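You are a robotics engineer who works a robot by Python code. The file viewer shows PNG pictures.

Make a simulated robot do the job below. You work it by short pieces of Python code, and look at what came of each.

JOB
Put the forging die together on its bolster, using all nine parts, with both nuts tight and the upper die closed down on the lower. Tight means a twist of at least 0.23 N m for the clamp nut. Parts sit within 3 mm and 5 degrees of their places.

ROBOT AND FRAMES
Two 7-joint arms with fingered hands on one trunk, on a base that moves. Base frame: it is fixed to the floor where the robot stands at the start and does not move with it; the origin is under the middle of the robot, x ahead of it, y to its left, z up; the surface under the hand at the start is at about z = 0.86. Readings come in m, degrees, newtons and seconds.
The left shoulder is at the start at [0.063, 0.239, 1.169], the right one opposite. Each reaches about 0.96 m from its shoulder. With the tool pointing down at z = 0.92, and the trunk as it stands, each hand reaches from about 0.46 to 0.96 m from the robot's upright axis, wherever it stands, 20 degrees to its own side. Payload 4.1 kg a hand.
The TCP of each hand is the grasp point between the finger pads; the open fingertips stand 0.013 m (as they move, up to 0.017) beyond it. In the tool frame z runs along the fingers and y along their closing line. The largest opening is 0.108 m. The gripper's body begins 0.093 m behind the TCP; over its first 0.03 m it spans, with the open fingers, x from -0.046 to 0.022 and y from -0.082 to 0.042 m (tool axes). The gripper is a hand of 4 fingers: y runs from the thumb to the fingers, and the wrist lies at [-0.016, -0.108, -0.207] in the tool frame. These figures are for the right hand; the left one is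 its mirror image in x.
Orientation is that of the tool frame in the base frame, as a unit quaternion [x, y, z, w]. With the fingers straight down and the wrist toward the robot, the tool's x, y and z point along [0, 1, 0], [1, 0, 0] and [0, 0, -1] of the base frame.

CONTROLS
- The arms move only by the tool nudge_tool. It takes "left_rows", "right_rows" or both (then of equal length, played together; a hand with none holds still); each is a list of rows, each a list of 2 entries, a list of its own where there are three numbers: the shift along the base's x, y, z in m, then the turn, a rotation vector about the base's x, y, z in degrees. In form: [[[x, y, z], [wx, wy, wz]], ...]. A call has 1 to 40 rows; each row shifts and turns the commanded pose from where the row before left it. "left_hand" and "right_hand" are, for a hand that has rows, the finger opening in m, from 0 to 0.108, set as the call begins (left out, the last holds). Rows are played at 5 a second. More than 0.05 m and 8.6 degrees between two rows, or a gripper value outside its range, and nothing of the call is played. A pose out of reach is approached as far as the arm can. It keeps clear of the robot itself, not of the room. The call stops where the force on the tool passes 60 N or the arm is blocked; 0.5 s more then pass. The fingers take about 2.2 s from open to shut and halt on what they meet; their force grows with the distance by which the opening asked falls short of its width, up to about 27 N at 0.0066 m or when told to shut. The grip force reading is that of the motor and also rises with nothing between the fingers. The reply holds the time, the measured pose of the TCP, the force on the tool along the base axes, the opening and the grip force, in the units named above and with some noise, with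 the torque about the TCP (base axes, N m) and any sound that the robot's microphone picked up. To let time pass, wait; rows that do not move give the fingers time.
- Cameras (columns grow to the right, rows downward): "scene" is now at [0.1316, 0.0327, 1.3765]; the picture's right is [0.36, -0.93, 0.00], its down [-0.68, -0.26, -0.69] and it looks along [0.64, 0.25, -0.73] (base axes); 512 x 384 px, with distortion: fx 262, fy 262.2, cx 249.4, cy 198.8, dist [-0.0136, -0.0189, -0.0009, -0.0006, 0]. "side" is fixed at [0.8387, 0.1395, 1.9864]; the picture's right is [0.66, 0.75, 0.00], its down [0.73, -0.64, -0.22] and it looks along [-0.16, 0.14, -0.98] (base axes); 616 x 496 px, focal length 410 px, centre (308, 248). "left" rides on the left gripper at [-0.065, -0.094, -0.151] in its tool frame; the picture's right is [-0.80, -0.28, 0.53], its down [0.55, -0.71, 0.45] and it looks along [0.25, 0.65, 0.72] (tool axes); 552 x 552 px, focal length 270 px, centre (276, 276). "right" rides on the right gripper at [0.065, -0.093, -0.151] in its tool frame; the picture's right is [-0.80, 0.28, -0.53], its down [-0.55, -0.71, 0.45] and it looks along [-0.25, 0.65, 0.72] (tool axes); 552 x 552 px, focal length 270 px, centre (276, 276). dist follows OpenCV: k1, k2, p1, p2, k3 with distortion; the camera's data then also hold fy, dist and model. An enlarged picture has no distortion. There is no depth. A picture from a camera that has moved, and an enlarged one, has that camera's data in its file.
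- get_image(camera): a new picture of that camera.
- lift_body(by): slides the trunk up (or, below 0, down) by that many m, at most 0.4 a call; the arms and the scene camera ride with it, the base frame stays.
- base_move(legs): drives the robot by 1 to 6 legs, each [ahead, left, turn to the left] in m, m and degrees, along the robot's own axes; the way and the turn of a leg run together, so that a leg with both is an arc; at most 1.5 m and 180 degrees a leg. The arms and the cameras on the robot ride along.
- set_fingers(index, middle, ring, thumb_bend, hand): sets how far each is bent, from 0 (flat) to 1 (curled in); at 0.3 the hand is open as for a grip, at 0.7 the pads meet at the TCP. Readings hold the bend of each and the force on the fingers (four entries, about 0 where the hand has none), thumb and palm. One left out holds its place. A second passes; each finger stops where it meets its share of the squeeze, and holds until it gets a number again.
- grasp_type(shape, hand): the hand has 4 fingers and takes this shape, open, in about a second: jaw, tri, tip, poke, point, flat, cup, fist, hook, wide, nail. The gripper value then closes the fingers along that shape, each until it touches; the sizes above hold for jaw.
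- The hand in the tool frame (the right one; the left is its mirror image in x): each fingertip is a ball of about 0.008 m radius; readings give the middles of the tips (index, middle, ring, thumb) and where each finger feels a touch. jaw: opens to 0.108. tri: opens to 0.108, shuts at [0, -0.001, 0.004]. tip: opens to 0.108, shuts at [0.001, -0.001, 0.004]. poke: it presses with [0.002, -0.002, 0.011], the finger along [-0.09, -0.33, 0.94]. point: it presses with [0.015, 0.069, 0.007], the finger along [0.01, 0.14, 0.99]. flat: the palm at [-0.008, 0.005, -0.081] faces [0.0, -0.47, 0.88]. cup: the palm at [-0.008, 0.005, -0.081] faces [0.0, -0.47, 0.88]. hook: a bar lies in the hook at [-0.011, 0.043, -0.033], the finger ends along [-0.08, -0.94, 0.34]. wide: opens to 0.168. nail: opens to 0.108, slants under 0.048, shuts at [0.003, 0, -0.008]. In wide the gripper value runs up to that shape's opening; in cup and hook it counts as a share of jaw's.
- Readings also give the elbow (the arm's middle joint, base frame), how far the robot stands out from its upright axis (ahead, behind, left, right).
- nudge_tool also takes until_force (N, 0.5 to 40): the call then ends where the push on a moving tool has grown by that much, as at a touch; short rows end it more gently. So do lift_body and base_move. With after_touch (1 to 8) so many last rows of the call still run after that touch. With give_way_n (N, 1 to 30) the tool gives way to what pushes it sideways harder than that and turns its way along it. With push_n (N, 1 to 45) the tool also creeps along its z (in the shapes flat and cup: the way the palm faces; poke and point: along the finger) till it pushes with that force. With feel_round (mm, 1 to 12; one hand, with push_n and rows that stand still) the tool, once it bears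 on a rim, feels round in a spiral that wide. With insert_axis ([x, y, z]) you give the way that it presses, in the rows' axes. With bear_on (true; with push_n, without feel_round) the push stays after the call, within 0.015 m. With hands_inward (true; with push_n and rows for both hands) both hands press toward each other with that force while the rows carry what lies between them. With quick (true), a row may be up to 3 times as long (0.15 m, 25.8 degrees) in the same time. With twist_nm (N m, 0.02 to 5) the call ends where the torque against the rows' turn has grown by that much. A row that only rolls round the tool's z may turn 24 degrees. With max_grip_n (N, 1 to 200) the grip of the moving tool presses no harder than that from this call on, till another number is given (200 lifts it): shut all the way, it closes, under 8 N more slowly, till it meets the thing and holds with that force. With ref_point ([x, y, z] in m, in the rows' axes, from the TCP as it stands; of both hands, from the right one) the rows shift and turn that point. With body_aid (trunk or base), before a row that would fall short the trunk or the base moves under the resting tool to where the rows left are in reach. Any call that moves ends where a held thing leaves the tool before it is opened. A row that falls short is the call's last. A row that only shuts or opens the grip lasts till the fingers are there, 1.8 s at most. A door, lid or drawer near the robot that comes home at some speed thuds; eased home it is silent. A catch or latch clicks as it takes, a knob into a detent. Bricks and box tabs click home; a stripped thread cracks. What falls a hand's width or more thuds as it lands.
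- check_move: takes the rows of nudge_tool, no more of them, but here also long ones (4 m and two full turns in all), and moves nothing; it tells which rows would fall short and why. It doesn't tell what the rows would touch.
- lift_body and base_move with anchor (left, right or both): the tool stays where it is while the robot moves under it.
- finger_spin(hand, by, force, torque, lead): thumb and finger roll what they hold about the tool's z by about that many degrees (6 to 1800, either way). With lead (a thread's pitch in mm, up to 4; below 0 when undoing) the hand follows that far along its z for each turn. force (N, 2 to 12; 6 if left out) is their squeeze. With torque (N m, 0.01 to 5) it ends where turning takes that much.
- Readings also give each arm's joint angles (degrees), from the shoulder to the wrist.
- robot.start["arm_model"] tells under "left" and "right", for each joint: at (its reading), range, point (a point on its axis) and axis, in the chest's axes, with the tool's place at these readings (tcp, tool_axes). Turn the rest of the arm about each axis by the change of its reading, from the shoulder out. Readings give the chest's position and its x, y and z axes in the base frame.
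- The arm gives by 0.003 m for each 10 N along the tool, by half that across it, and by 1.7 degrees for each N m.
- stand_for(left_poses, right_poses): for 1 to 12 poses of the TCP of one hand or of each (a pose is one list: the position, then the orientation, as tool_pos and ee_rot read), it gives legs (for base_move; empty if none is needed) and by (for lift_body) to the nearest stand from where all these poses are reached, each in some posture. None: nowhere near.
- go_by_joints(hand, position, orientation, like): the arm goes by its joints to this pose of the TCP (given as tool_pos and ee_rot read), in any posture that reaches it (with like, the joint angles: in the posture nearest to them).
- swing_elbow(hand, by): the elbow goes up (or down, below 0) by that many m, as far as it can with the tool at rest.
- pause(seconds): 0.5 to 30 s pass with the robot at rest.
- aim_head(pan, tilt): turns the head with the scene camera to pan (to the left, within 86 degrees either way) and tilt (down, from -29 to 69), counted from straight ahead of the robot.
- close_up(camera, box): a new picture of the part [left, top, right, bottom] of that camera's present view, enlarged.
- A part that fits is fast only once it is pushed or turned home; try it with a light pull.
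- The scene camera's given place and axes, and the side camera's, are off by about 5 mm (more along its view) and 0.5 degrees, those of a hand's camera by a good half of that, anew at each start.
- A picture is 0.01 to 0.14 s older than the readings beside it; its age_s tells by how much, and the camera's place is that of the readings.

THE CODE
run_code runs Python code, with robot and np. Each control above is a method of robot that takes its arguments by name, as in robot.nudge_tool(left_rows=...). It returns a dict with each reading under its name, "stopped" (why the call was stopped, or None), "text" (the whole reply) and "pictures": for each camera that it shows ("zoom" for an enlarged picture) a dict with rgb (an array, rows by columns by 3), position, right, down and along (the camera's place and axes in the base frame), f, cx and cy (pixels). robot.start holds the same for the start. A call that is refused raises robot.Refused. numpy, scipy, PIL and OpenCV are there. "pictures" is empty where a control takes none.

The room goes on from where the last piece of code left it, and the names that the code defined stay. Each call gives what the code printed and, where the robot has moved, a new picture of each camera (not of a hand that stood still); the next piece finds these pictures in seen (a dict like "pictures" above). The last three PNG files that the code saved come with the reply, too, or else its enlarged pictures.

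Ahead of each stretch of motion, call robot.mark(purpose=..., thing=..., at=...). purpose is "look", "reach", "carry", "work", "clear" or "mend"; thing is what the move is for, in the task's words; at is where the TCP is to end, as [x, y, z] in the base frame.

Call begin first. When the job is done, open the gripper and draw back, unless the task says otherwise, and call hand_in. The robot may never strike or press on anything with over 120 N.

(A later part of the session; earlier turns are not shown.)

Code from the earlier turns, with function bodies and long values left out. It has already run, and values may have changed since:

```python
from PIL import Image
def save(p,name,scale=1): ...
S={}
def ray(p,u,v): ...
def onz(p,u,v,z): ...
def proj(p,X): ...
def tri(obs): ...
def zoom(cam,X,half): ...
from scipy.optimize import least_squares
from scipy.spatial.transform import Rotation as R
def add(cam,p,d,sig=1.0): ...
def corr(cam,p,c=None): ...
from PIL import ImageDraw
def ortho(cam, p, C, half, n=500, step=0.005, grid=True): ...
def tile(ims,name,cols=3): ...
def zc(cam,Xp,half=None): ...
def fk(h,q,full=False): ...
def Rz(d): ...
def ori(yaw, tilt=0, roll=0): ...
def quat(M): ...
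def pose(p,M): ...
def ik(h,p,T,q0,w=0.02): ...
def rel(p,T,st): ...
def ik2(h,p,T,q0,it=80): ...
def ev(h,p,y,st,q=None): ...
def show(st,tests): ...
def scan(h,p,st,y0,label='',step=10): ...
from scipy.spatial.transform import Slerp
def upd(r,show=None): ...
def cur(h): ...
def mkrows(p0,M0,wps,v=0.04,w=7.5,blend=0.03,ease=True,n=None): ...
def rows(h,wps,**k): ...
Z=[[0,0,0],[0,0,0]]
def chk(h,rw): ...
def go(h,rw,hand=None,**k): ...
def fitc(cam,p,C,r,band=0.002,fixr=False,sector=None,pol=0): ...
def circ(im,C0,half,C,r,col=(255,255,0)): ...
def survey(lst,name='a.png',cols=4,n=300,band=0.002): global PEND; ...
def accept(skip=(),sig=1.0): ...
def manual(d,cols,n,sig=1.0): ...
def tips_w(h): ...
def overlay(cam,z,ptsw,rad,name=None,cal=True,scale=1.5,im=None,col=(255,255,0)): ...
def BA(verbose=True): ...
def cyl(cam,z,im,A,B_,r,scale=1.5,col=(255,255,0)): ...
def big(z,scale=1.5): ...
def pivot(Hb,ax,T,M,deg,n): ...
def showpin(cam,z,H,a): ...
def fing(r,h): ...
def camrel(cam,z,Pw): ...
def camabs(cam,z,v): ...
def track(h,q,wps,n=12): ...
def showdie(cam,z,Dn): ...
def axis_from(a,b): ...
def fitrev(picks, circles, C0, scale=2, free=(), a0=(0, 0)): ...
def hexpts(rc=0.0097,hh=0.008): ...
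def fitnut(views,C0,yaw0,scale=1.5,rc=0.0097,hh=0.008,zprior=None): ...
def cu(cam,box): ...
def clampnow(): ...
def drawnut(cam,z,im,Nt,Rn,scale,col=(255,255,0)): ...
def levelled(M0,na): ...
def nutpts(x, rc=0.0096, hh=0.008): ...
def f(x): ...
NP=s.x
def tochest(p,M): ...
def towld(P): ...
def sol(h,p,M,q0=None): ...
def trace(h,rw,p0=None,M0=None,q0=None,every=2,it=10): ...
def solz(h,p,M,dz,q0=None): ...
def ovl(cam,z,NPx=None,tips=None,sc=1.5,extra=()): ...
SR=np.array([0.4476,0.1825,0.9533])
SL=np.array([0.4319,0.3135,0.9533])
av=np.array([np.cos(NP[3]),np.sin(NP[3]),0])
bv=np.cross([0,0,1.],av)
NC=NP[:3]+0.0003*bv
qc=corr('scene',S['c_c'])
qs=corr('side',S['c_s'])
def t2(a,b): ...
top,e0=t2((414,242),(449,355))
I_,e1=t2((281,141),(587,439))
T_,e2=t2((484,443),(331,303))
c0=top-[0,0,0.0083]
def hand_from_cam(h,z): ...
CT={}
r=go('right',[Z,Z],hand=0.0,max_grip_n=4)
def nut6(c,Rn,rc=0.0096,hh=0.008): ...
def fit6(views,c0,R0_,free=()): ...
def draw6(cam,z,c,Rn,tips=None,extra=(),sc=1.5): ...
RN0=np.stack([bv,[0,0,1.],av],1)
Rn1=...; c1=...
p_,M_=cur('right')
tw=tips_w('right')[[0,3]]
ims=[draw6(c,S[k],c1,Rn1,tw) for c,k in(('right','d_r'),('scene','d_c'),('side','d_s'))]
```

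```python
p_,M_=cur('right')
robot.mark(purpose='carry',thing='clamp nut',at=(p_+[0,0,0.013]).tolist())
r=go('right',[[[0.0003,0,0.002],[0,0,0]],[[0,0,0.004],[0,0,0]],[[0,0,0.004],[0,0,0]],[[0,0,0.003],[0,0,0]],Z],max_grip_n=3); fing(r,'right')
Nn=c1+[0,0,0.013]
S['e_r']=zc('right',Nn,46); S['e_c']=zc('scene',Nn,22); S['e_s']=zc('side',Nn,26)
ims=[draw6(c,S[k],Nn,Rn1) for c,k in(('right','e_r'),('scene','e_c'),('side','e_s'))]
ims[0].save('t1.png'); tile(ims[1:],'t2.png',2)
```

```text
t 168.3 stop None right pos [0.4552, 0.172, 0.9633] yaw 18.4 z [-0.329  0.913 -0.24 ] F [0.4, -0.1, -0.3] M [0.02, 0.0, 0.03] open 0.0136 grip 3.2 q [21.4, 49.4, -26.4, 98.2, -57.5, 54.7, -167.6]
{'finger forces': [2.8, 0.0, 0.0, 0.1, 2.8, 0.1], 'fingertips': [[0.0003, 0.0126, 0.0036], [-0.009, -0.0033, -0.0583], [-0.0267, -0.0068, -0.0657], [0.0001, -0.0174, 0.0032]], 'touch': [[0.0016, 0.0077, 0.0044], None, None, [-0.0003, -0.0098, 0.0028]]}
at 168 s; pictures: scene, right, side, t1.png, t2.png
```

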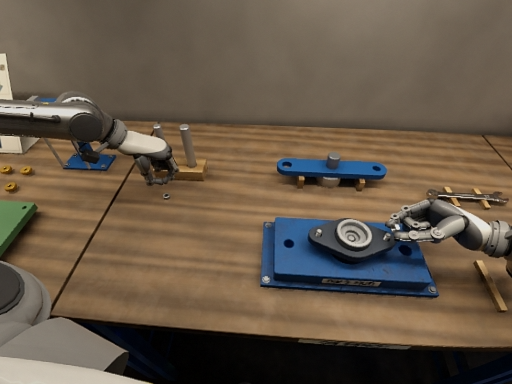

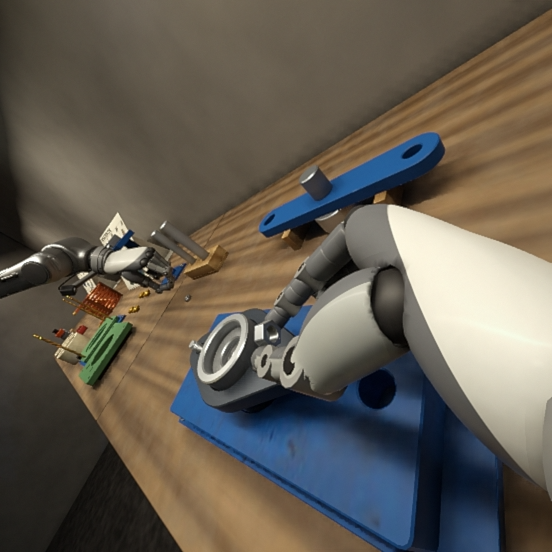

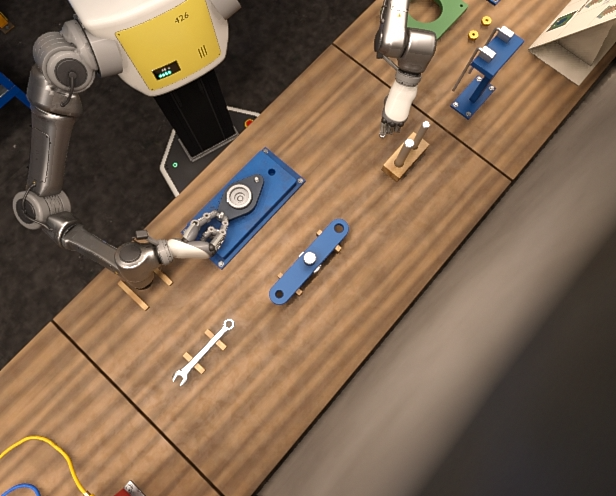

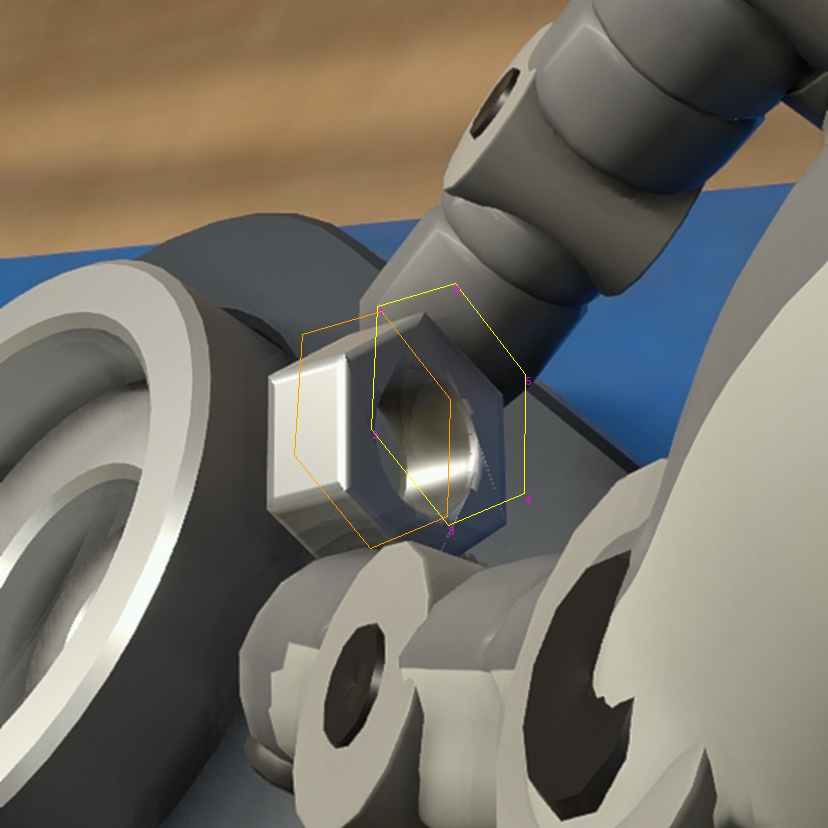

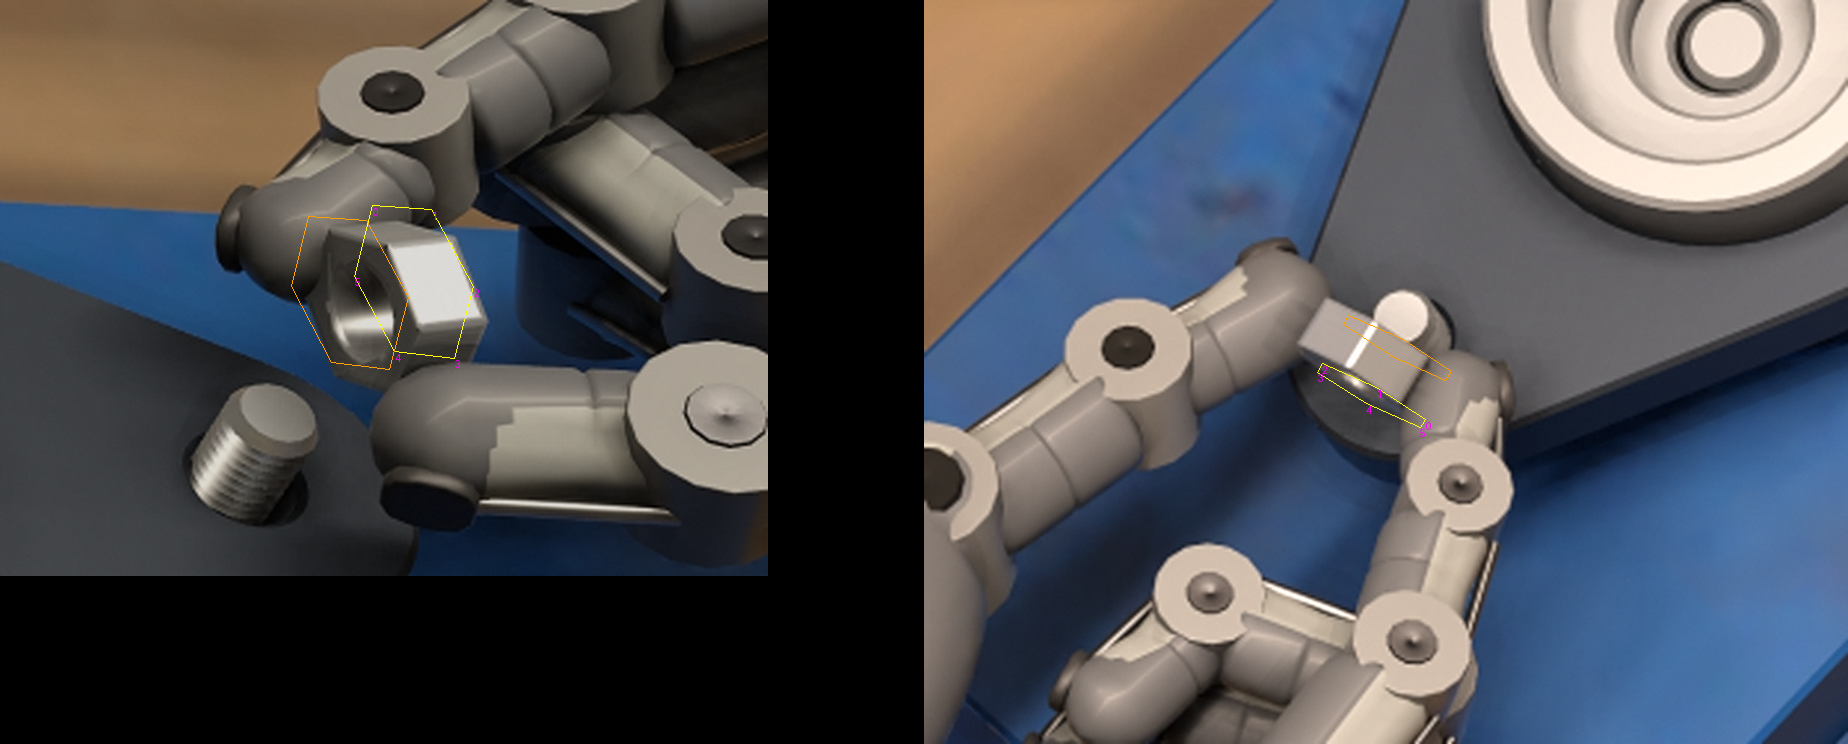

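```python
c2,Rn2=fit6([('right',S['e_r'],{'i1':(269,377),'o1':(346,353),'o0':(424,313),'o2':(348,489),'i2':(268,510),'o5':(503,394),'o4':(507,523)}),
 ('scene',S['e_c'],{'o1':(456,235),'o2':(488,321),'i2':(419,330),'i0':(331,227),'i5':(305,300),'i1':(388,243)}),
 ('side',S['e_s'],{'i1':(1376-924,322),'o1':(1350-924,367),'o2':(1298-924,345),'i2':(1325-924,298),'o0':(1399-924,406),'i0':(1427-924,360)})],Nn,Rn1,free=('right',))
p_,M_=cur('right'); nt=M_.T@(c2-p_); nR=M_.T@Rn2; print('in tool',nt,nR)
tw=tips_w('right')[[0,3]]; print((tw-c2)@Rn2*1000)
ML_=levelled(M_,nR[:,2]); print(ML_, ML_@nR[:,2])
if (ML_@nR[:,2])[2]<0.99:
    n_=M_@nR[:,2]; k=np.cross(n_,[0,0,1.]); ang=np.arctan2(np.linalg.norm(k),n_[2]); ML_=R.from_rotvec(k/np.linalg.norm(k)*ang).as_matrix()@M_; print(np.degrees(ang),ML_,ML_@nR[:,2])
Tn=SR+[0,0,0.004+0.008]
rw=rows('right',[(Tn+[0,0,0.001]-ML_@nt,ML_)],w=5)+[Z]
chk('right',rw); trace('right',rw,every=4)
```

```text
c [0.4544 0.1743 0.9673] axis [ 0.3351 -0.9421 -0.0147] corner0 [0.8977 0.3145 0.3087] off [-0.0005 -0.0016  0.0014] rms 0.23
in tool [ 0.0044 -0.0005  0.0014] [[ 0.3937  0.8837 -0.253 ]
 [ 0.9156 -0.4016  0.0219]
 [-0.0823 -0.2403 -0.9672]]
[[ 10.1758  -9.4463  -0.8165]
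 [-17.3366   2.5212  -1.0352]]
[[-0.229   0.9708  0.0716]
 [ 0.9472  0.2392 -0.2136]
 [-0.2245  0.0189 -0.9743]] [ 0.0099 -0.0278  0.9996]
21 rows: every row is in reach
right fingertips at the last pose, as now bent (base frame): [[0.462, 0.181, 0.965], [0.445, 0.181, 1.028], [0.444, 0.165, 1.04], [0.434, 0.174, 0.966]]
0 [  20.   41.  -17.   97.  -69.   64. -162.] e0.0 m10 elb [ 0.12 -0.13  0.91] wr [ 0.42 -0.05  1.01]
4 [  25.   46.  -17.  104.  -83.   66. -155.] e0.0 m17 elb [ 0.14 -0.16  0.94] wr [ 0.41 -0.03  1.08]
8 [  34.   54.  -23.  112.  -97.   67. -146.] e0.0 m26 elb [ 0.16 -0.18  1.  ] wr [0.39 0.02 1.13]
12 [  46.   57.  -33.  121. -110.   74. -136.] e0.0 m23 elb [ 0.2  -0.19  1.06] wr [0.37 0.08 1.16]
16 [  60.   55.  -45.  128. -123.   87. -128.] e0.0 m16 elb [ 0.26 -0.17  1.11] wr [0.35 0.15 1.18]
20 [  70.   54.  -55.  130. -128.   92. -123.] e0.0 m14 elb [ 0.29 -0.15  1.15] wr [0.33 0.18 1.17]
at 168 s; pictures: scene, side
```

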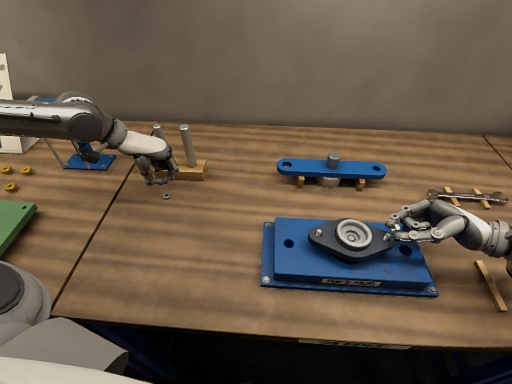

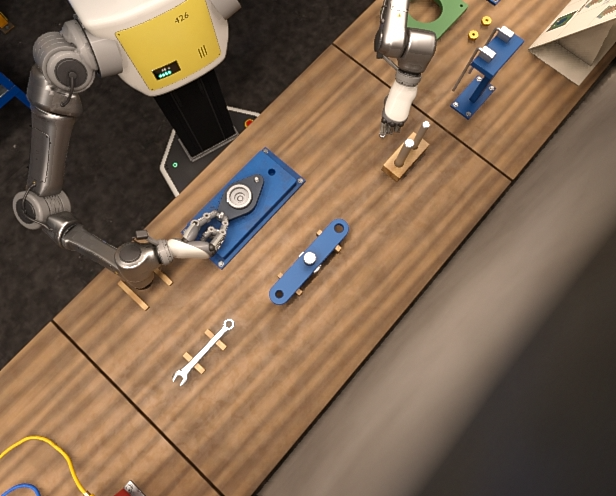

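```python
def levelled(M0,na):
    n_=M0@na; k=np.cross(n_,[0,0,1.]); s_=np.linalg.norm(k)
    return R.from_rotvec(k/s_*np.arctan2(s_,n_[2])).as_matrix()@M0 if s_>1e-6 else M0
def between(A,B,t): return Slerp([0,1],R.from_matrix([A,B]))(t).as_matrix()
ML_=levelled(M_,nR[:,2]); Mh=between(M_,ML_,0.55)
Tn=SR+[0,0,0.004+0.0065]
rw=rows('right',[(np.array([0.450,0.180,0.9695])-Mh@nt,Mh),(Tn-ML_@nt,ML_)],w=6)+[Z,Z]
robot.mark(purpose='carry',thing='clamp nut',at=(Tn-ML_@nt).tolist())
r=go('right',rw); fing(r,'right')
p_,M_=cur('right'); Nn=p_+M_@nt; print(Nn)
S['f_r']=zc('right',Nn,46); S['f_c']=zc('scene',Nn-[0,0,0.005],22); S['f_s']=zc('side',Nn,26)
ims=[draw6(c,S[k],Nn,M_@nR,extra=[(SR,0.004)]) for c,k in(('right','f_r'),('scene','f_c'),('side','f_s'))]
ims[0].save('t1.png'); tile(ims[1:],'t2.png',2)
```

```text
t 172.4 stop None right pos [0.4491, 0.1768, 0.9681] yaw 13.5 z [ 0.079 -0.242 -0.967] F [0.3, 1.1, -0.8] M [0.01, 0.0, -0.01] open 0.0129 grip 2.4 q [69.2, 53.1, -54.5, 131.5, -128.9, 95.4, -123.3]
{'mean force': [0.2, -0.17, -0.08], 'finger forces': [2.7, 0.0, 0.0, 0.0, 2.8, 0.0], 'fingertips': [[0.0006, 0.0132, 0.0049], [-0.009, -0.0033, -0.0583], [-0.0267, -0.0068, -0.0657], [0.0002, -0.0162, 0.0024]], 'touch': [[0.001, 0.0081, 0.0037], None, None, [-0.0002, -0.0097, 0.0029]]}
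[0.4478 0.1805 0.9656]
at 172 s; pictures: scene, right, side, t1.png, t2.png
```

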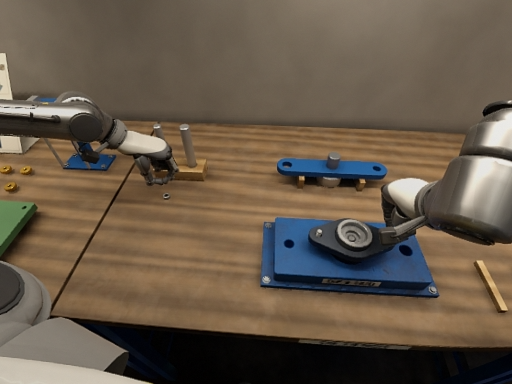

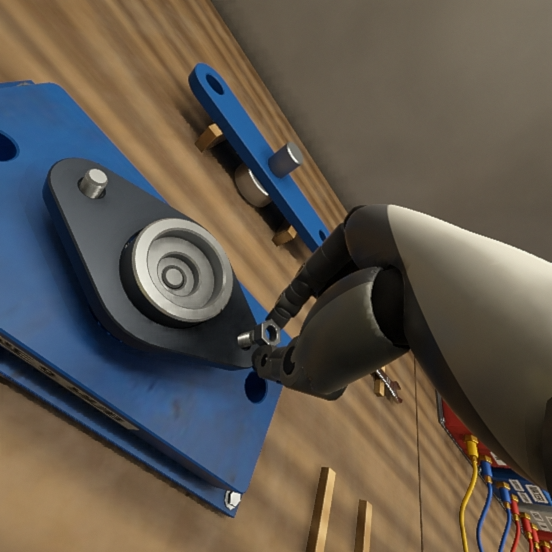

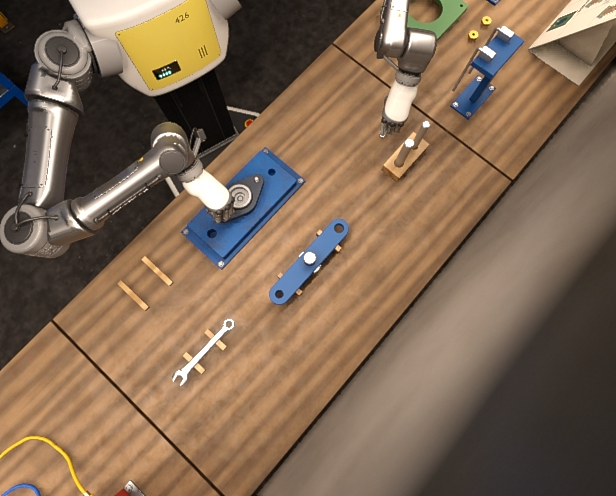

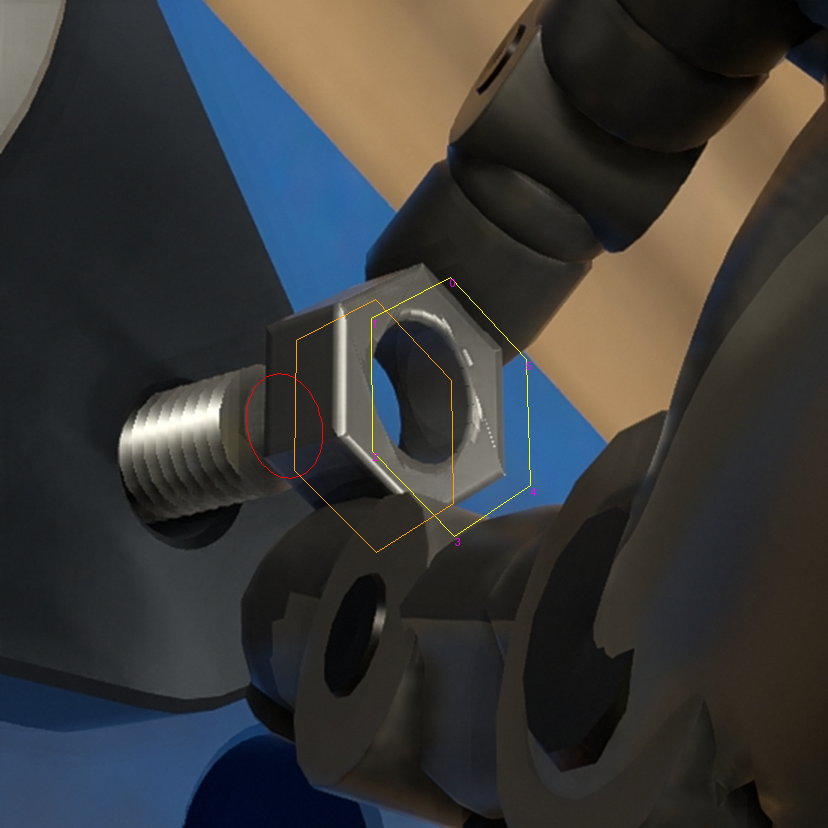

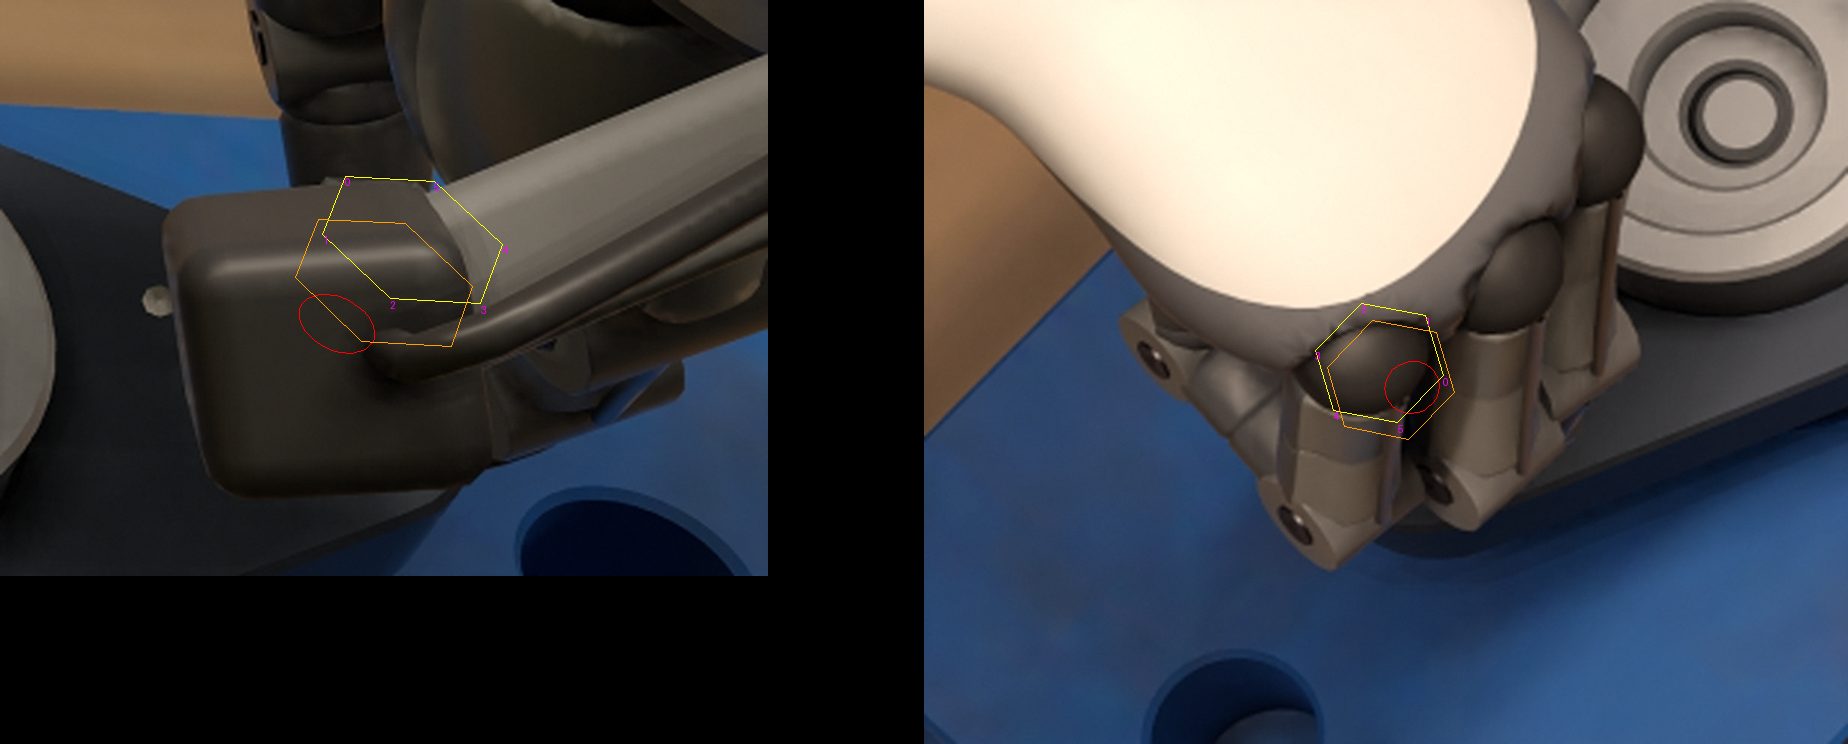

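```python
S['f_L']=zc('right',SL,46); S['f_D']=zc('right',np.array([0.4397,0.248,0.9563]),70); S['f_R']=zc('right',SR,46)
DC=np.array([0.4397,0.248,0.9563])
ims=[ovl('right',S['f_L'],extra=[(SL,0.004),(SL-[0,0,0.0113],0.005)]),ovl('right',S['f_D'],extra=[(DC,0.031),(DC,0.0255)])]
tile(ims,'t1.png',2)
im=ovl('right',S['f_R'],extra=[(SR,0.004),(SR-[0,0,0.001],0.005),(SR-[0,0,0.0113],0.005)],sc=2); im.save('t2.png')
pl=robot.get_image(camera='left')['pictures']['left']; print(proj(corr('left',pl),SR))
```

```text
[[ 418.4697 -109.4585]]
at 172 s; pictures: t1.png, t2.png
```

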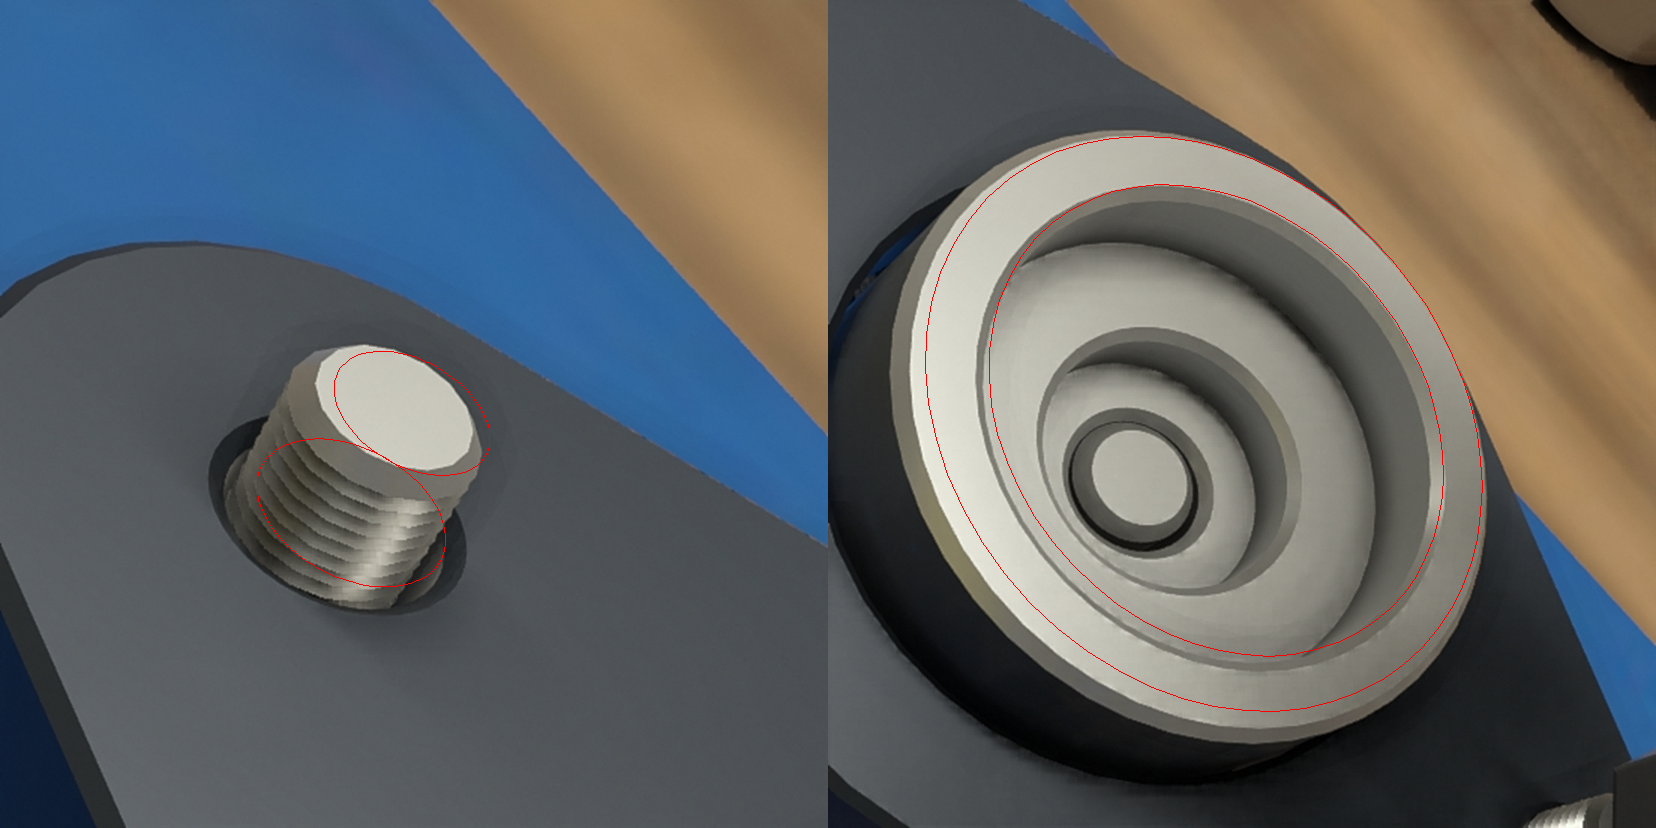

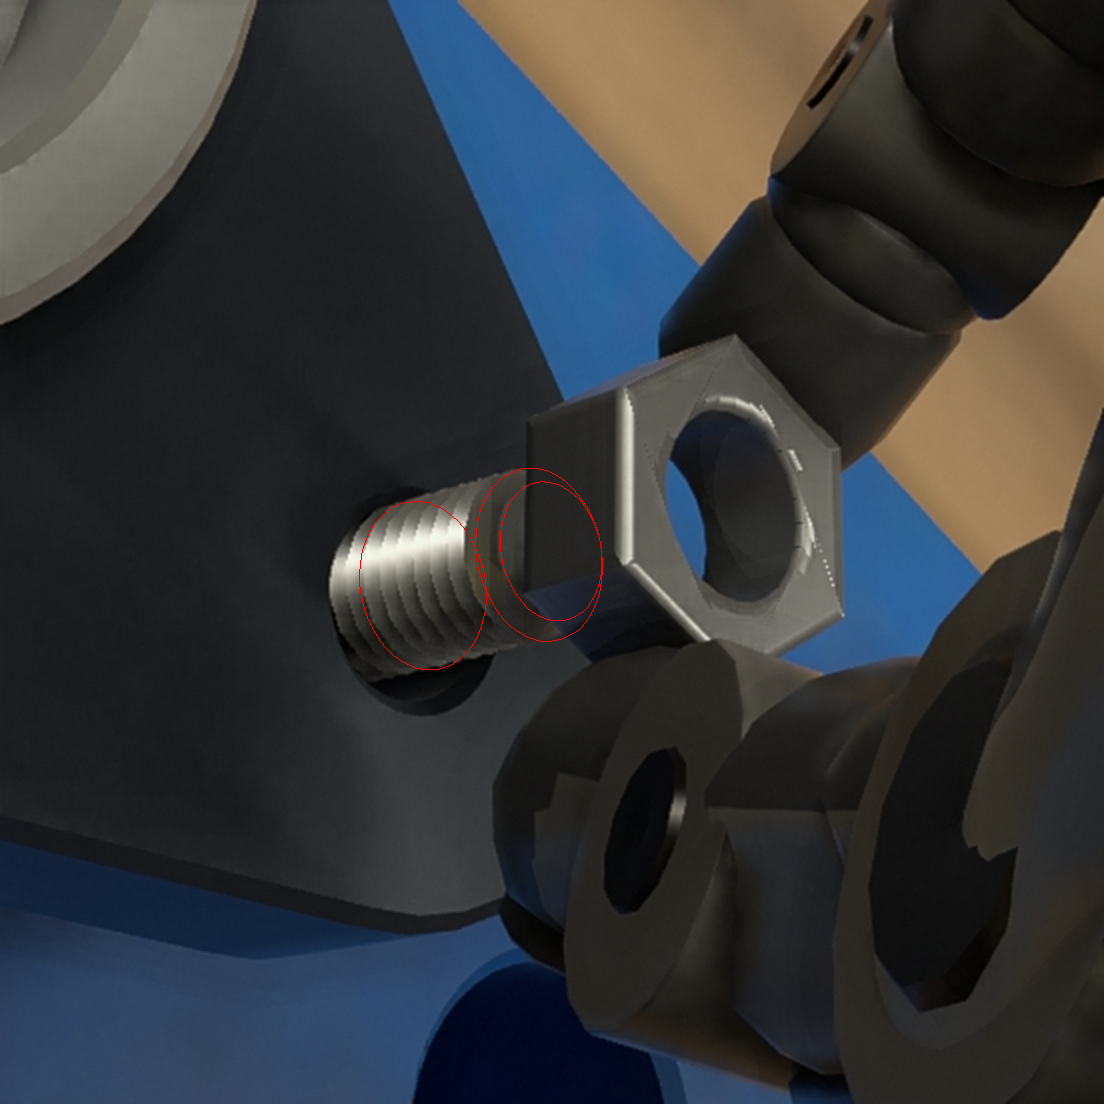

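```python
def camoff(obs):
    # obs: (cam,z,Pw,uv,scale) -> offset d such that Pw+d projects on uv
    def f(d):
        r=[]
        for cam,z,Pw,uv,sc in obs:
            q=corr(cam,z); r+=list((proj(q,Pw+d)[0]-np.array(uv)/sc)*np.linalg.norm(Pw-q['position'])/q['f']*1000)
        return r+list(d*1000*0.03)
    s=least_squares(f,np.zeros(3),x_scale=1e-3); print('off',s.x,'res',np.round(s.fun[:-3],2)); return s.x
qR=corr('right',S['f_R']); qD=corr('right',S['f_D'])
dO=camoff([('right',S['f_L'],SL,(394,407),1.5),('right',S['f_D'],DC,proj(qD,DC)[0]*1.5+[-8,4],1.5),('right',S['f_R'],SR,proj(qR,SR)[0]*2+[-3,4],2)])
pk={k:(v[0]*.75,v[1]*.75) for k,v in {'o0':(736,334),'o1':(623,386),'o2':(622,563),'o4':(845,616),'o5':(840,447),'i1':(526,419),'i2':(526,590)}.items()}
c3,Rn3=fit6([('right',S['f_R'],pk)],Nn,M_@nR)
print('nut - stud (mm)',(c3-(SR+dO))*1000)
# with range to the camera taken from the earlier three-camera fit
qe=corr('right',S['e_r']); print('range then',np.linalg.norm(c2+[-0.0005,-0.0016,0.0014]-qe['position']),np.linalg.norm(c2-qe['position']),'now',np.linalg.norm(c3-qR['position']))
v=(c3-qR['position']); print(v/np.linalg.norm(v))
print('nut in tool via cam', camrel('right',S['f_R'],c3), camrel('right',S['e_r'],c2+[-0.0005,-0.0016,0.0014]))
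```

```text
off [-0.0012  0.0004  0.0007] res [ 0.02  0.05  0.14 -0.32 -0.17  0.26]
c [0.4468 0.1829 0.9652] axis [-0.01    0.0349  0.9993] corner0 [ 0.8091  0.5875 -0.0124] off [] rms 0.06
nut - stud (mm) [ 0.4292  0.0682 11.2188]
range then 0.18432314298360242 0.1864937112678116 now 0.18410775185753464
[ 0.6111 -0.3955 -0.6856]
nut in tool via cam [-0.0056  0.0388  0.1799] [-0.0054  0.0392  0.18  ]
at 172 s; pictures: none, as the robot has not moved
```

```python
p_,M_=cur('right'); ref=(M_@nt).tolist()
robot.mark(purpose='carry',thing='clamp nut',at=(p_+[-0.0005,0,-0.0085]).tolist())
rw=[[[-0.0005,0,-0.002],[1.0,0.3,0]],[[0,0,-0.0025],[1.0,0.3,0]],[[0,0,-0.002],[0,0,0]],[[0,0,-0.001],[0,0,0]],[[0,0,-0.0008],[0,0,0]],Z,Z]
r=go('right',rw,ref_point=ref); fing(r,'right')
S['g_R']=zc('right',SR,46); S['g_L']=zc('right',SL,46); S['g_c']=zc('scene',SR,22)
im=ovl('right',S['g_R'],extra=[(SR+dO,0.004),(SR+dO-[0,0,0.0123],0.005)],sc=2); im.save('t2.png')
tile([ovl('right',S['g_L'],extra=[(SL+dO,0.004)]),big(S['g_c'])],'t1.png',2)
```

```text
t 173.9 stop None right pos [0.4488, 0.178, 0.9591] yaw 13.5 z [ 0.067 -0.207 -0.976] F [0.5, 0.2, 0.8] M [-0.02, 0.0, -0.01] open 0.0128 grip 2.6 q [67.4, 54.0, -54.1, 131.3, -128.9, 92.9, -123.3]
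{'mean force': [0.19, 0.62, 0.05], 'finger forces': [3.0, 0.1, 0.1, 0.1, 2.7, 0.0], 'fingertips': [[0.0006, 0.0132, 0.0049], [-0.009, -0.0033, -0.0583], [-0.0267, -0.0068, -0.0657], [0.0002, -0.0162, 0.0024]], 'touch': [[0.0012, 0.0085, 0.0038], None, None, [0.0007, -0.0096, 0.0028]]}
at 174 s; pictures: scene, right, side, t2.png, t1.png
```

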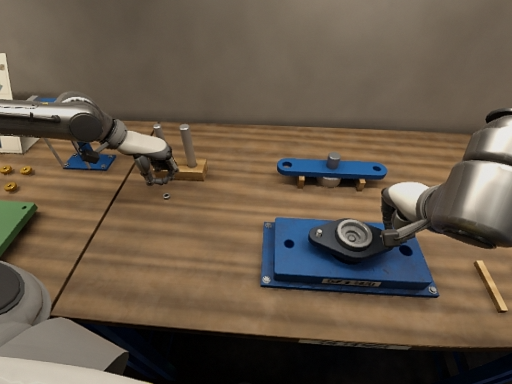

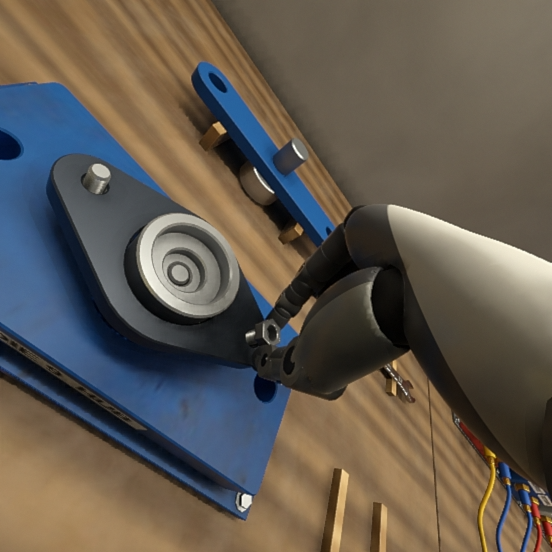

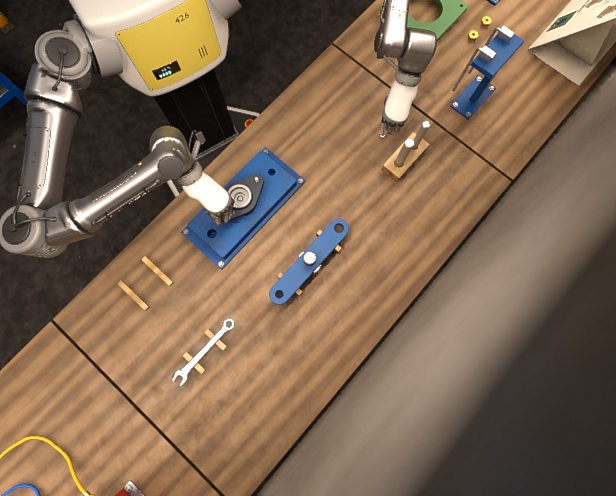

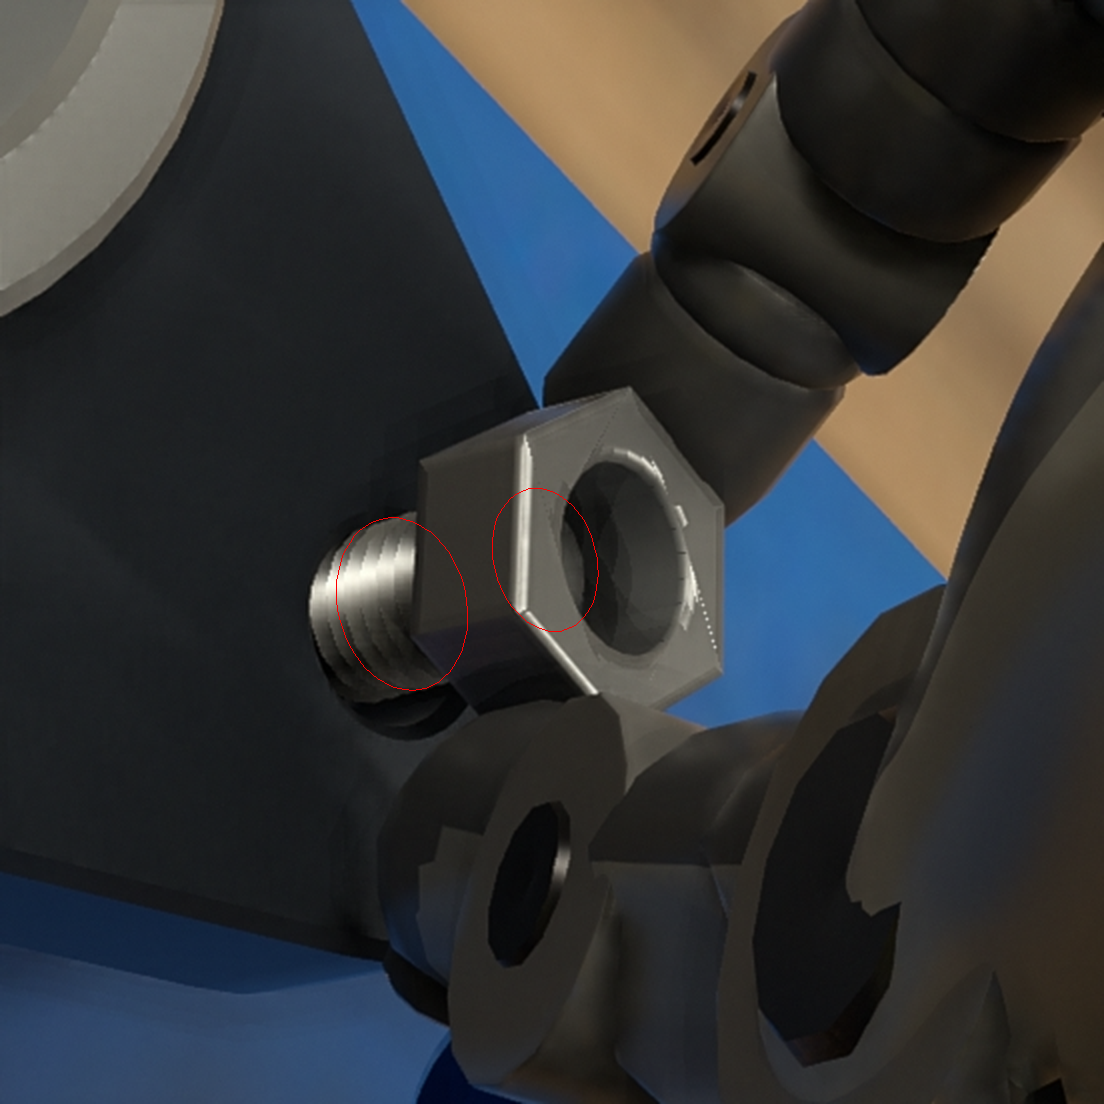

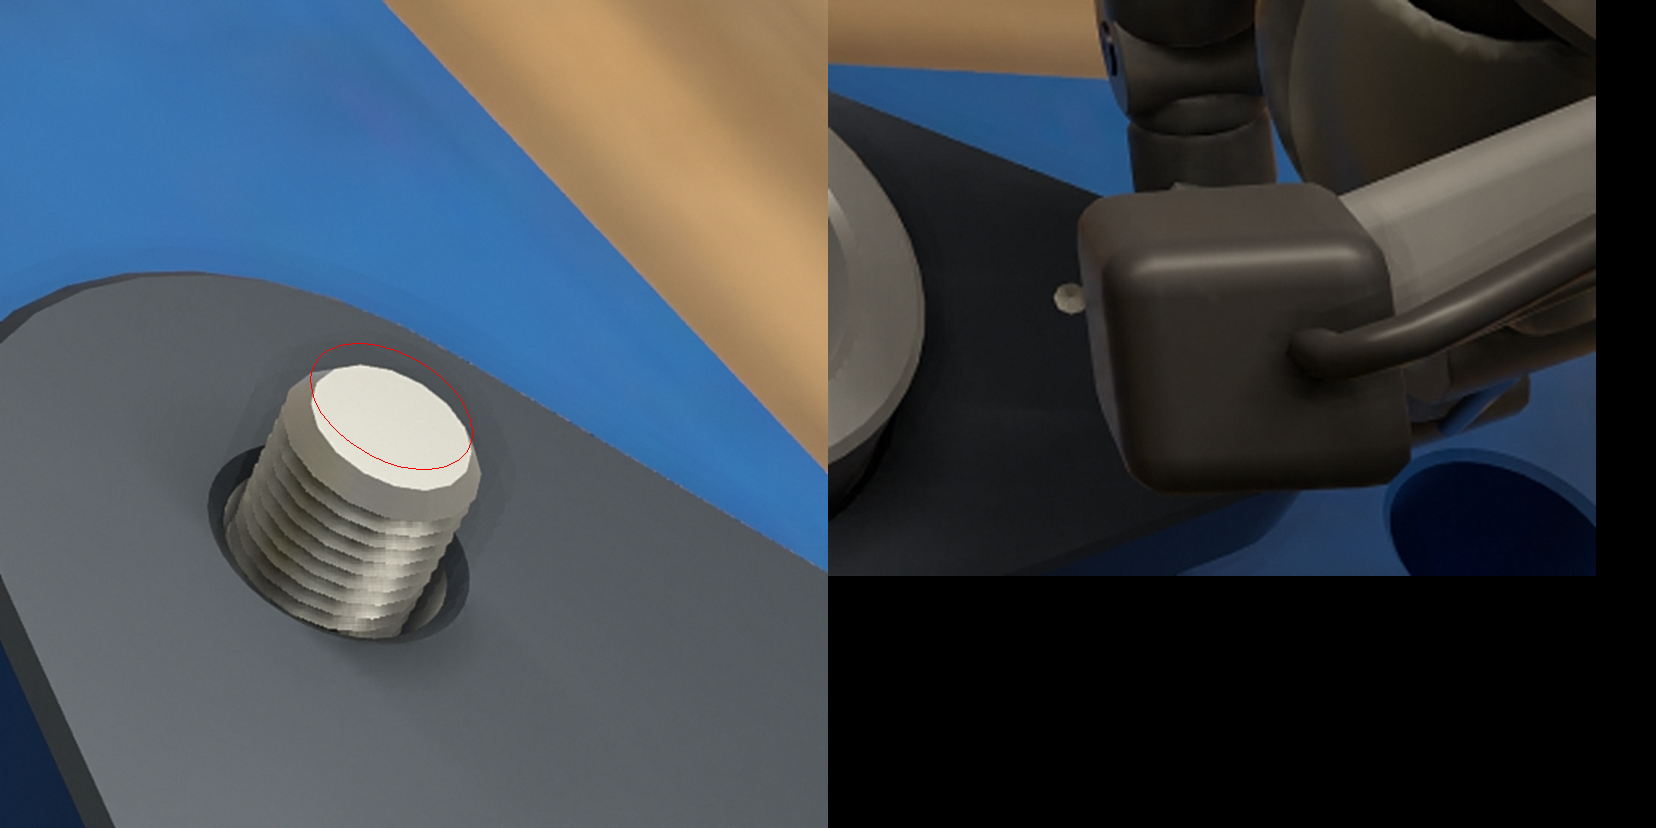

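```python
pk={k:(v[0]*.75,v[1]*.75) for k,v in {'o0':(629,386),'o1':(523,434),'o2':(520,611),'o4':(723,668),'o5':(724,503),'i1':(420,461),'i2':(414,635)}.items()}
c4,Rn4=fit6([('right',S['g_R'],pk)],c3-[0,0,0.008],Rn3)
# clamp hole mouth as a common feature in both pictures
def crop(z,box,sc): 
    im=Image.fromarray(z['rgb']).crop(box); a=np.asarray(im).astype(float); a=255*(a/255)**0.55
    return Image.fromarray(a.astype(np.uint8)).resize((im.width*sc,im.height*sc),Image.LANCZOS)
tile([crop(S['f_R'],(140,180,360,400),4),crop(S['g_R'],(140,180,360,400),4)],'t1.png',2)
print(camrel('right',S['g_R'],c4),camrel('right',S['f_R'],c3))
```

```text
c [0.4469 0.1817 0.9548] axis [ 0.0259 -0.0734  0.997 ] corner0 [0.8134 0.5813 0.0216] off [] rms 0.05
[-0.0055  0.0386  0.1809] [-0.0056  0.0388  0.1799]
at 174 s; pictures: t1.png
```

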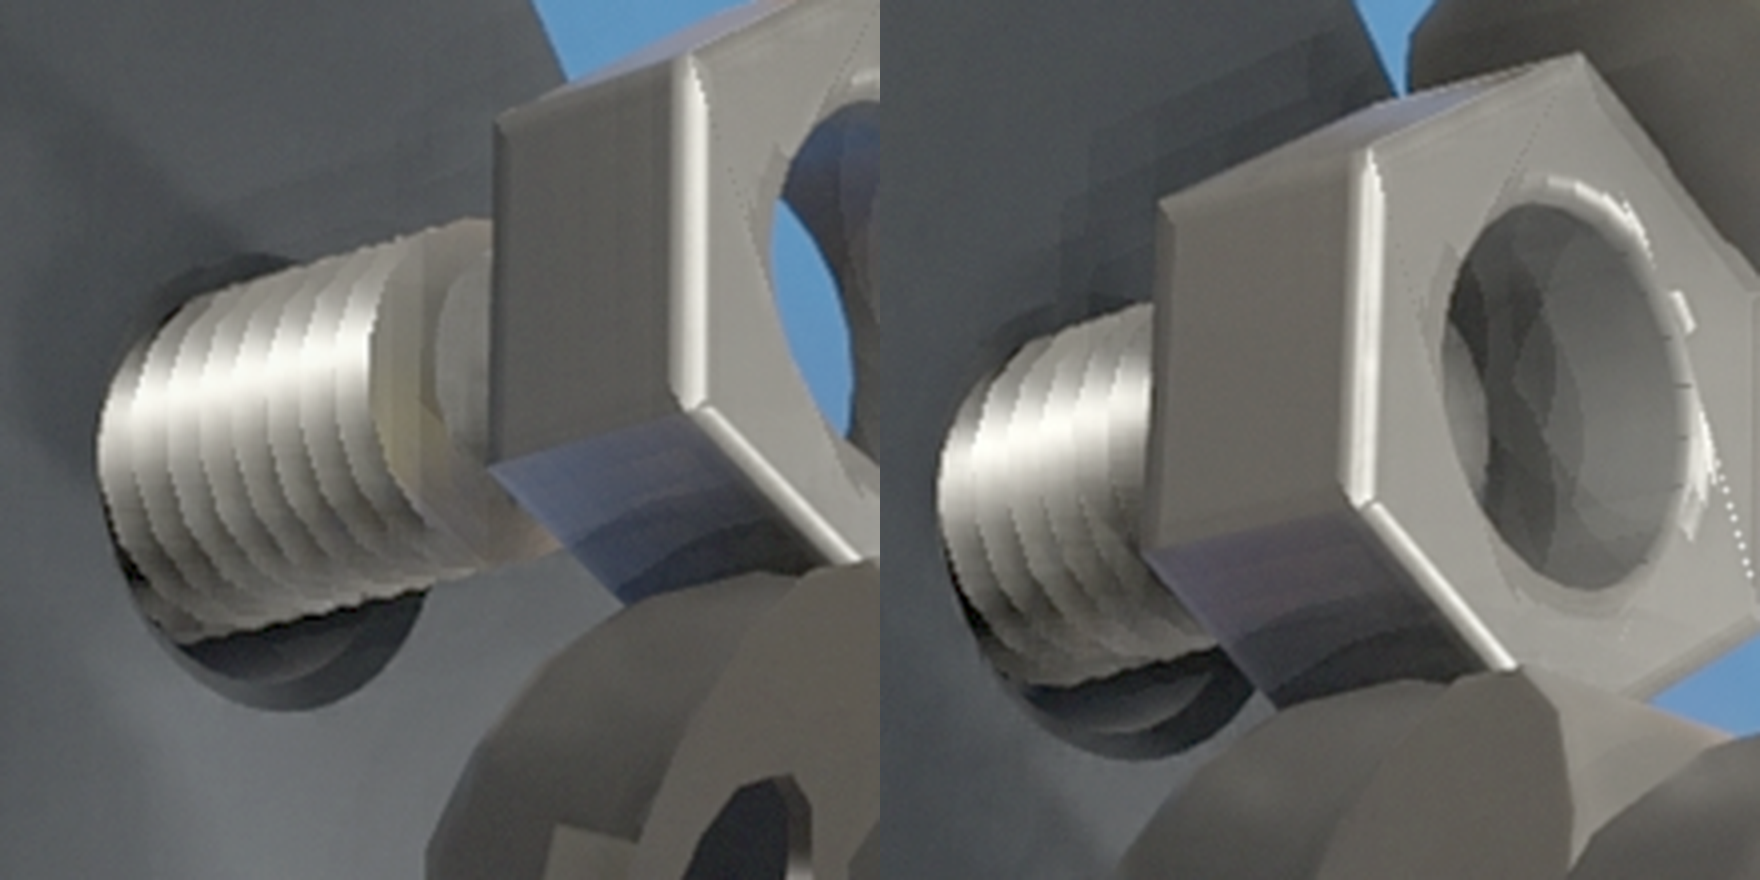

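```python
p_,M_=cur('right')
robot.mark(purpose='carry',thing='clamp nut',at=(p_+[0,0.0007,-0.0015]).tolist())
r=go('right',[[[0,0.0007,-0.0005],[0,0,0]],[[0,0,-0.0005],[0,0,0]],[[0,0,-0.0005],[0,0,0]],Z,Z,Z]); fing(r,'right')
S['h_R']=zc('right',SR,46)
im=ovl('right',S['h_R'],extra=[(SR+dO,0.004),(SR+dO-[0,0,0.0123],0.005)],sc=2); im.save('t2.png')
```

```text
t 175.6 stop None right pos [0.4477, 0.1798, 0.9581] yaw 13.5 z [ 0.067 -0.207 -0.976] F [0.3, -0.7, 0.6] M [0.02, -0.04, 0.01] open 0.0134 grip 3.3 q [67.3, 53.7, -54.4, 131.3, -129.2, 93.0, -123.1]
{'mean force': [0.03, -0.13, -0.12], 'finger forces': [2.8, 0.0, 0.0, 0.1, 2.8, 0.0], 'fingertips': [[0.0006, 0.0132, 0.0049], [-0.009, -0.0033, -0.0583], [-0.0267, -0.0068, -0.0657], [0.0002, -0.0162, 0.0024]], 'touch': [[0.0014, 0.0083, 0.0038], None, None, [0.0006, -0.0108, 0.0027]]}
at 176 s; pictures: scene, side, t2.png
```

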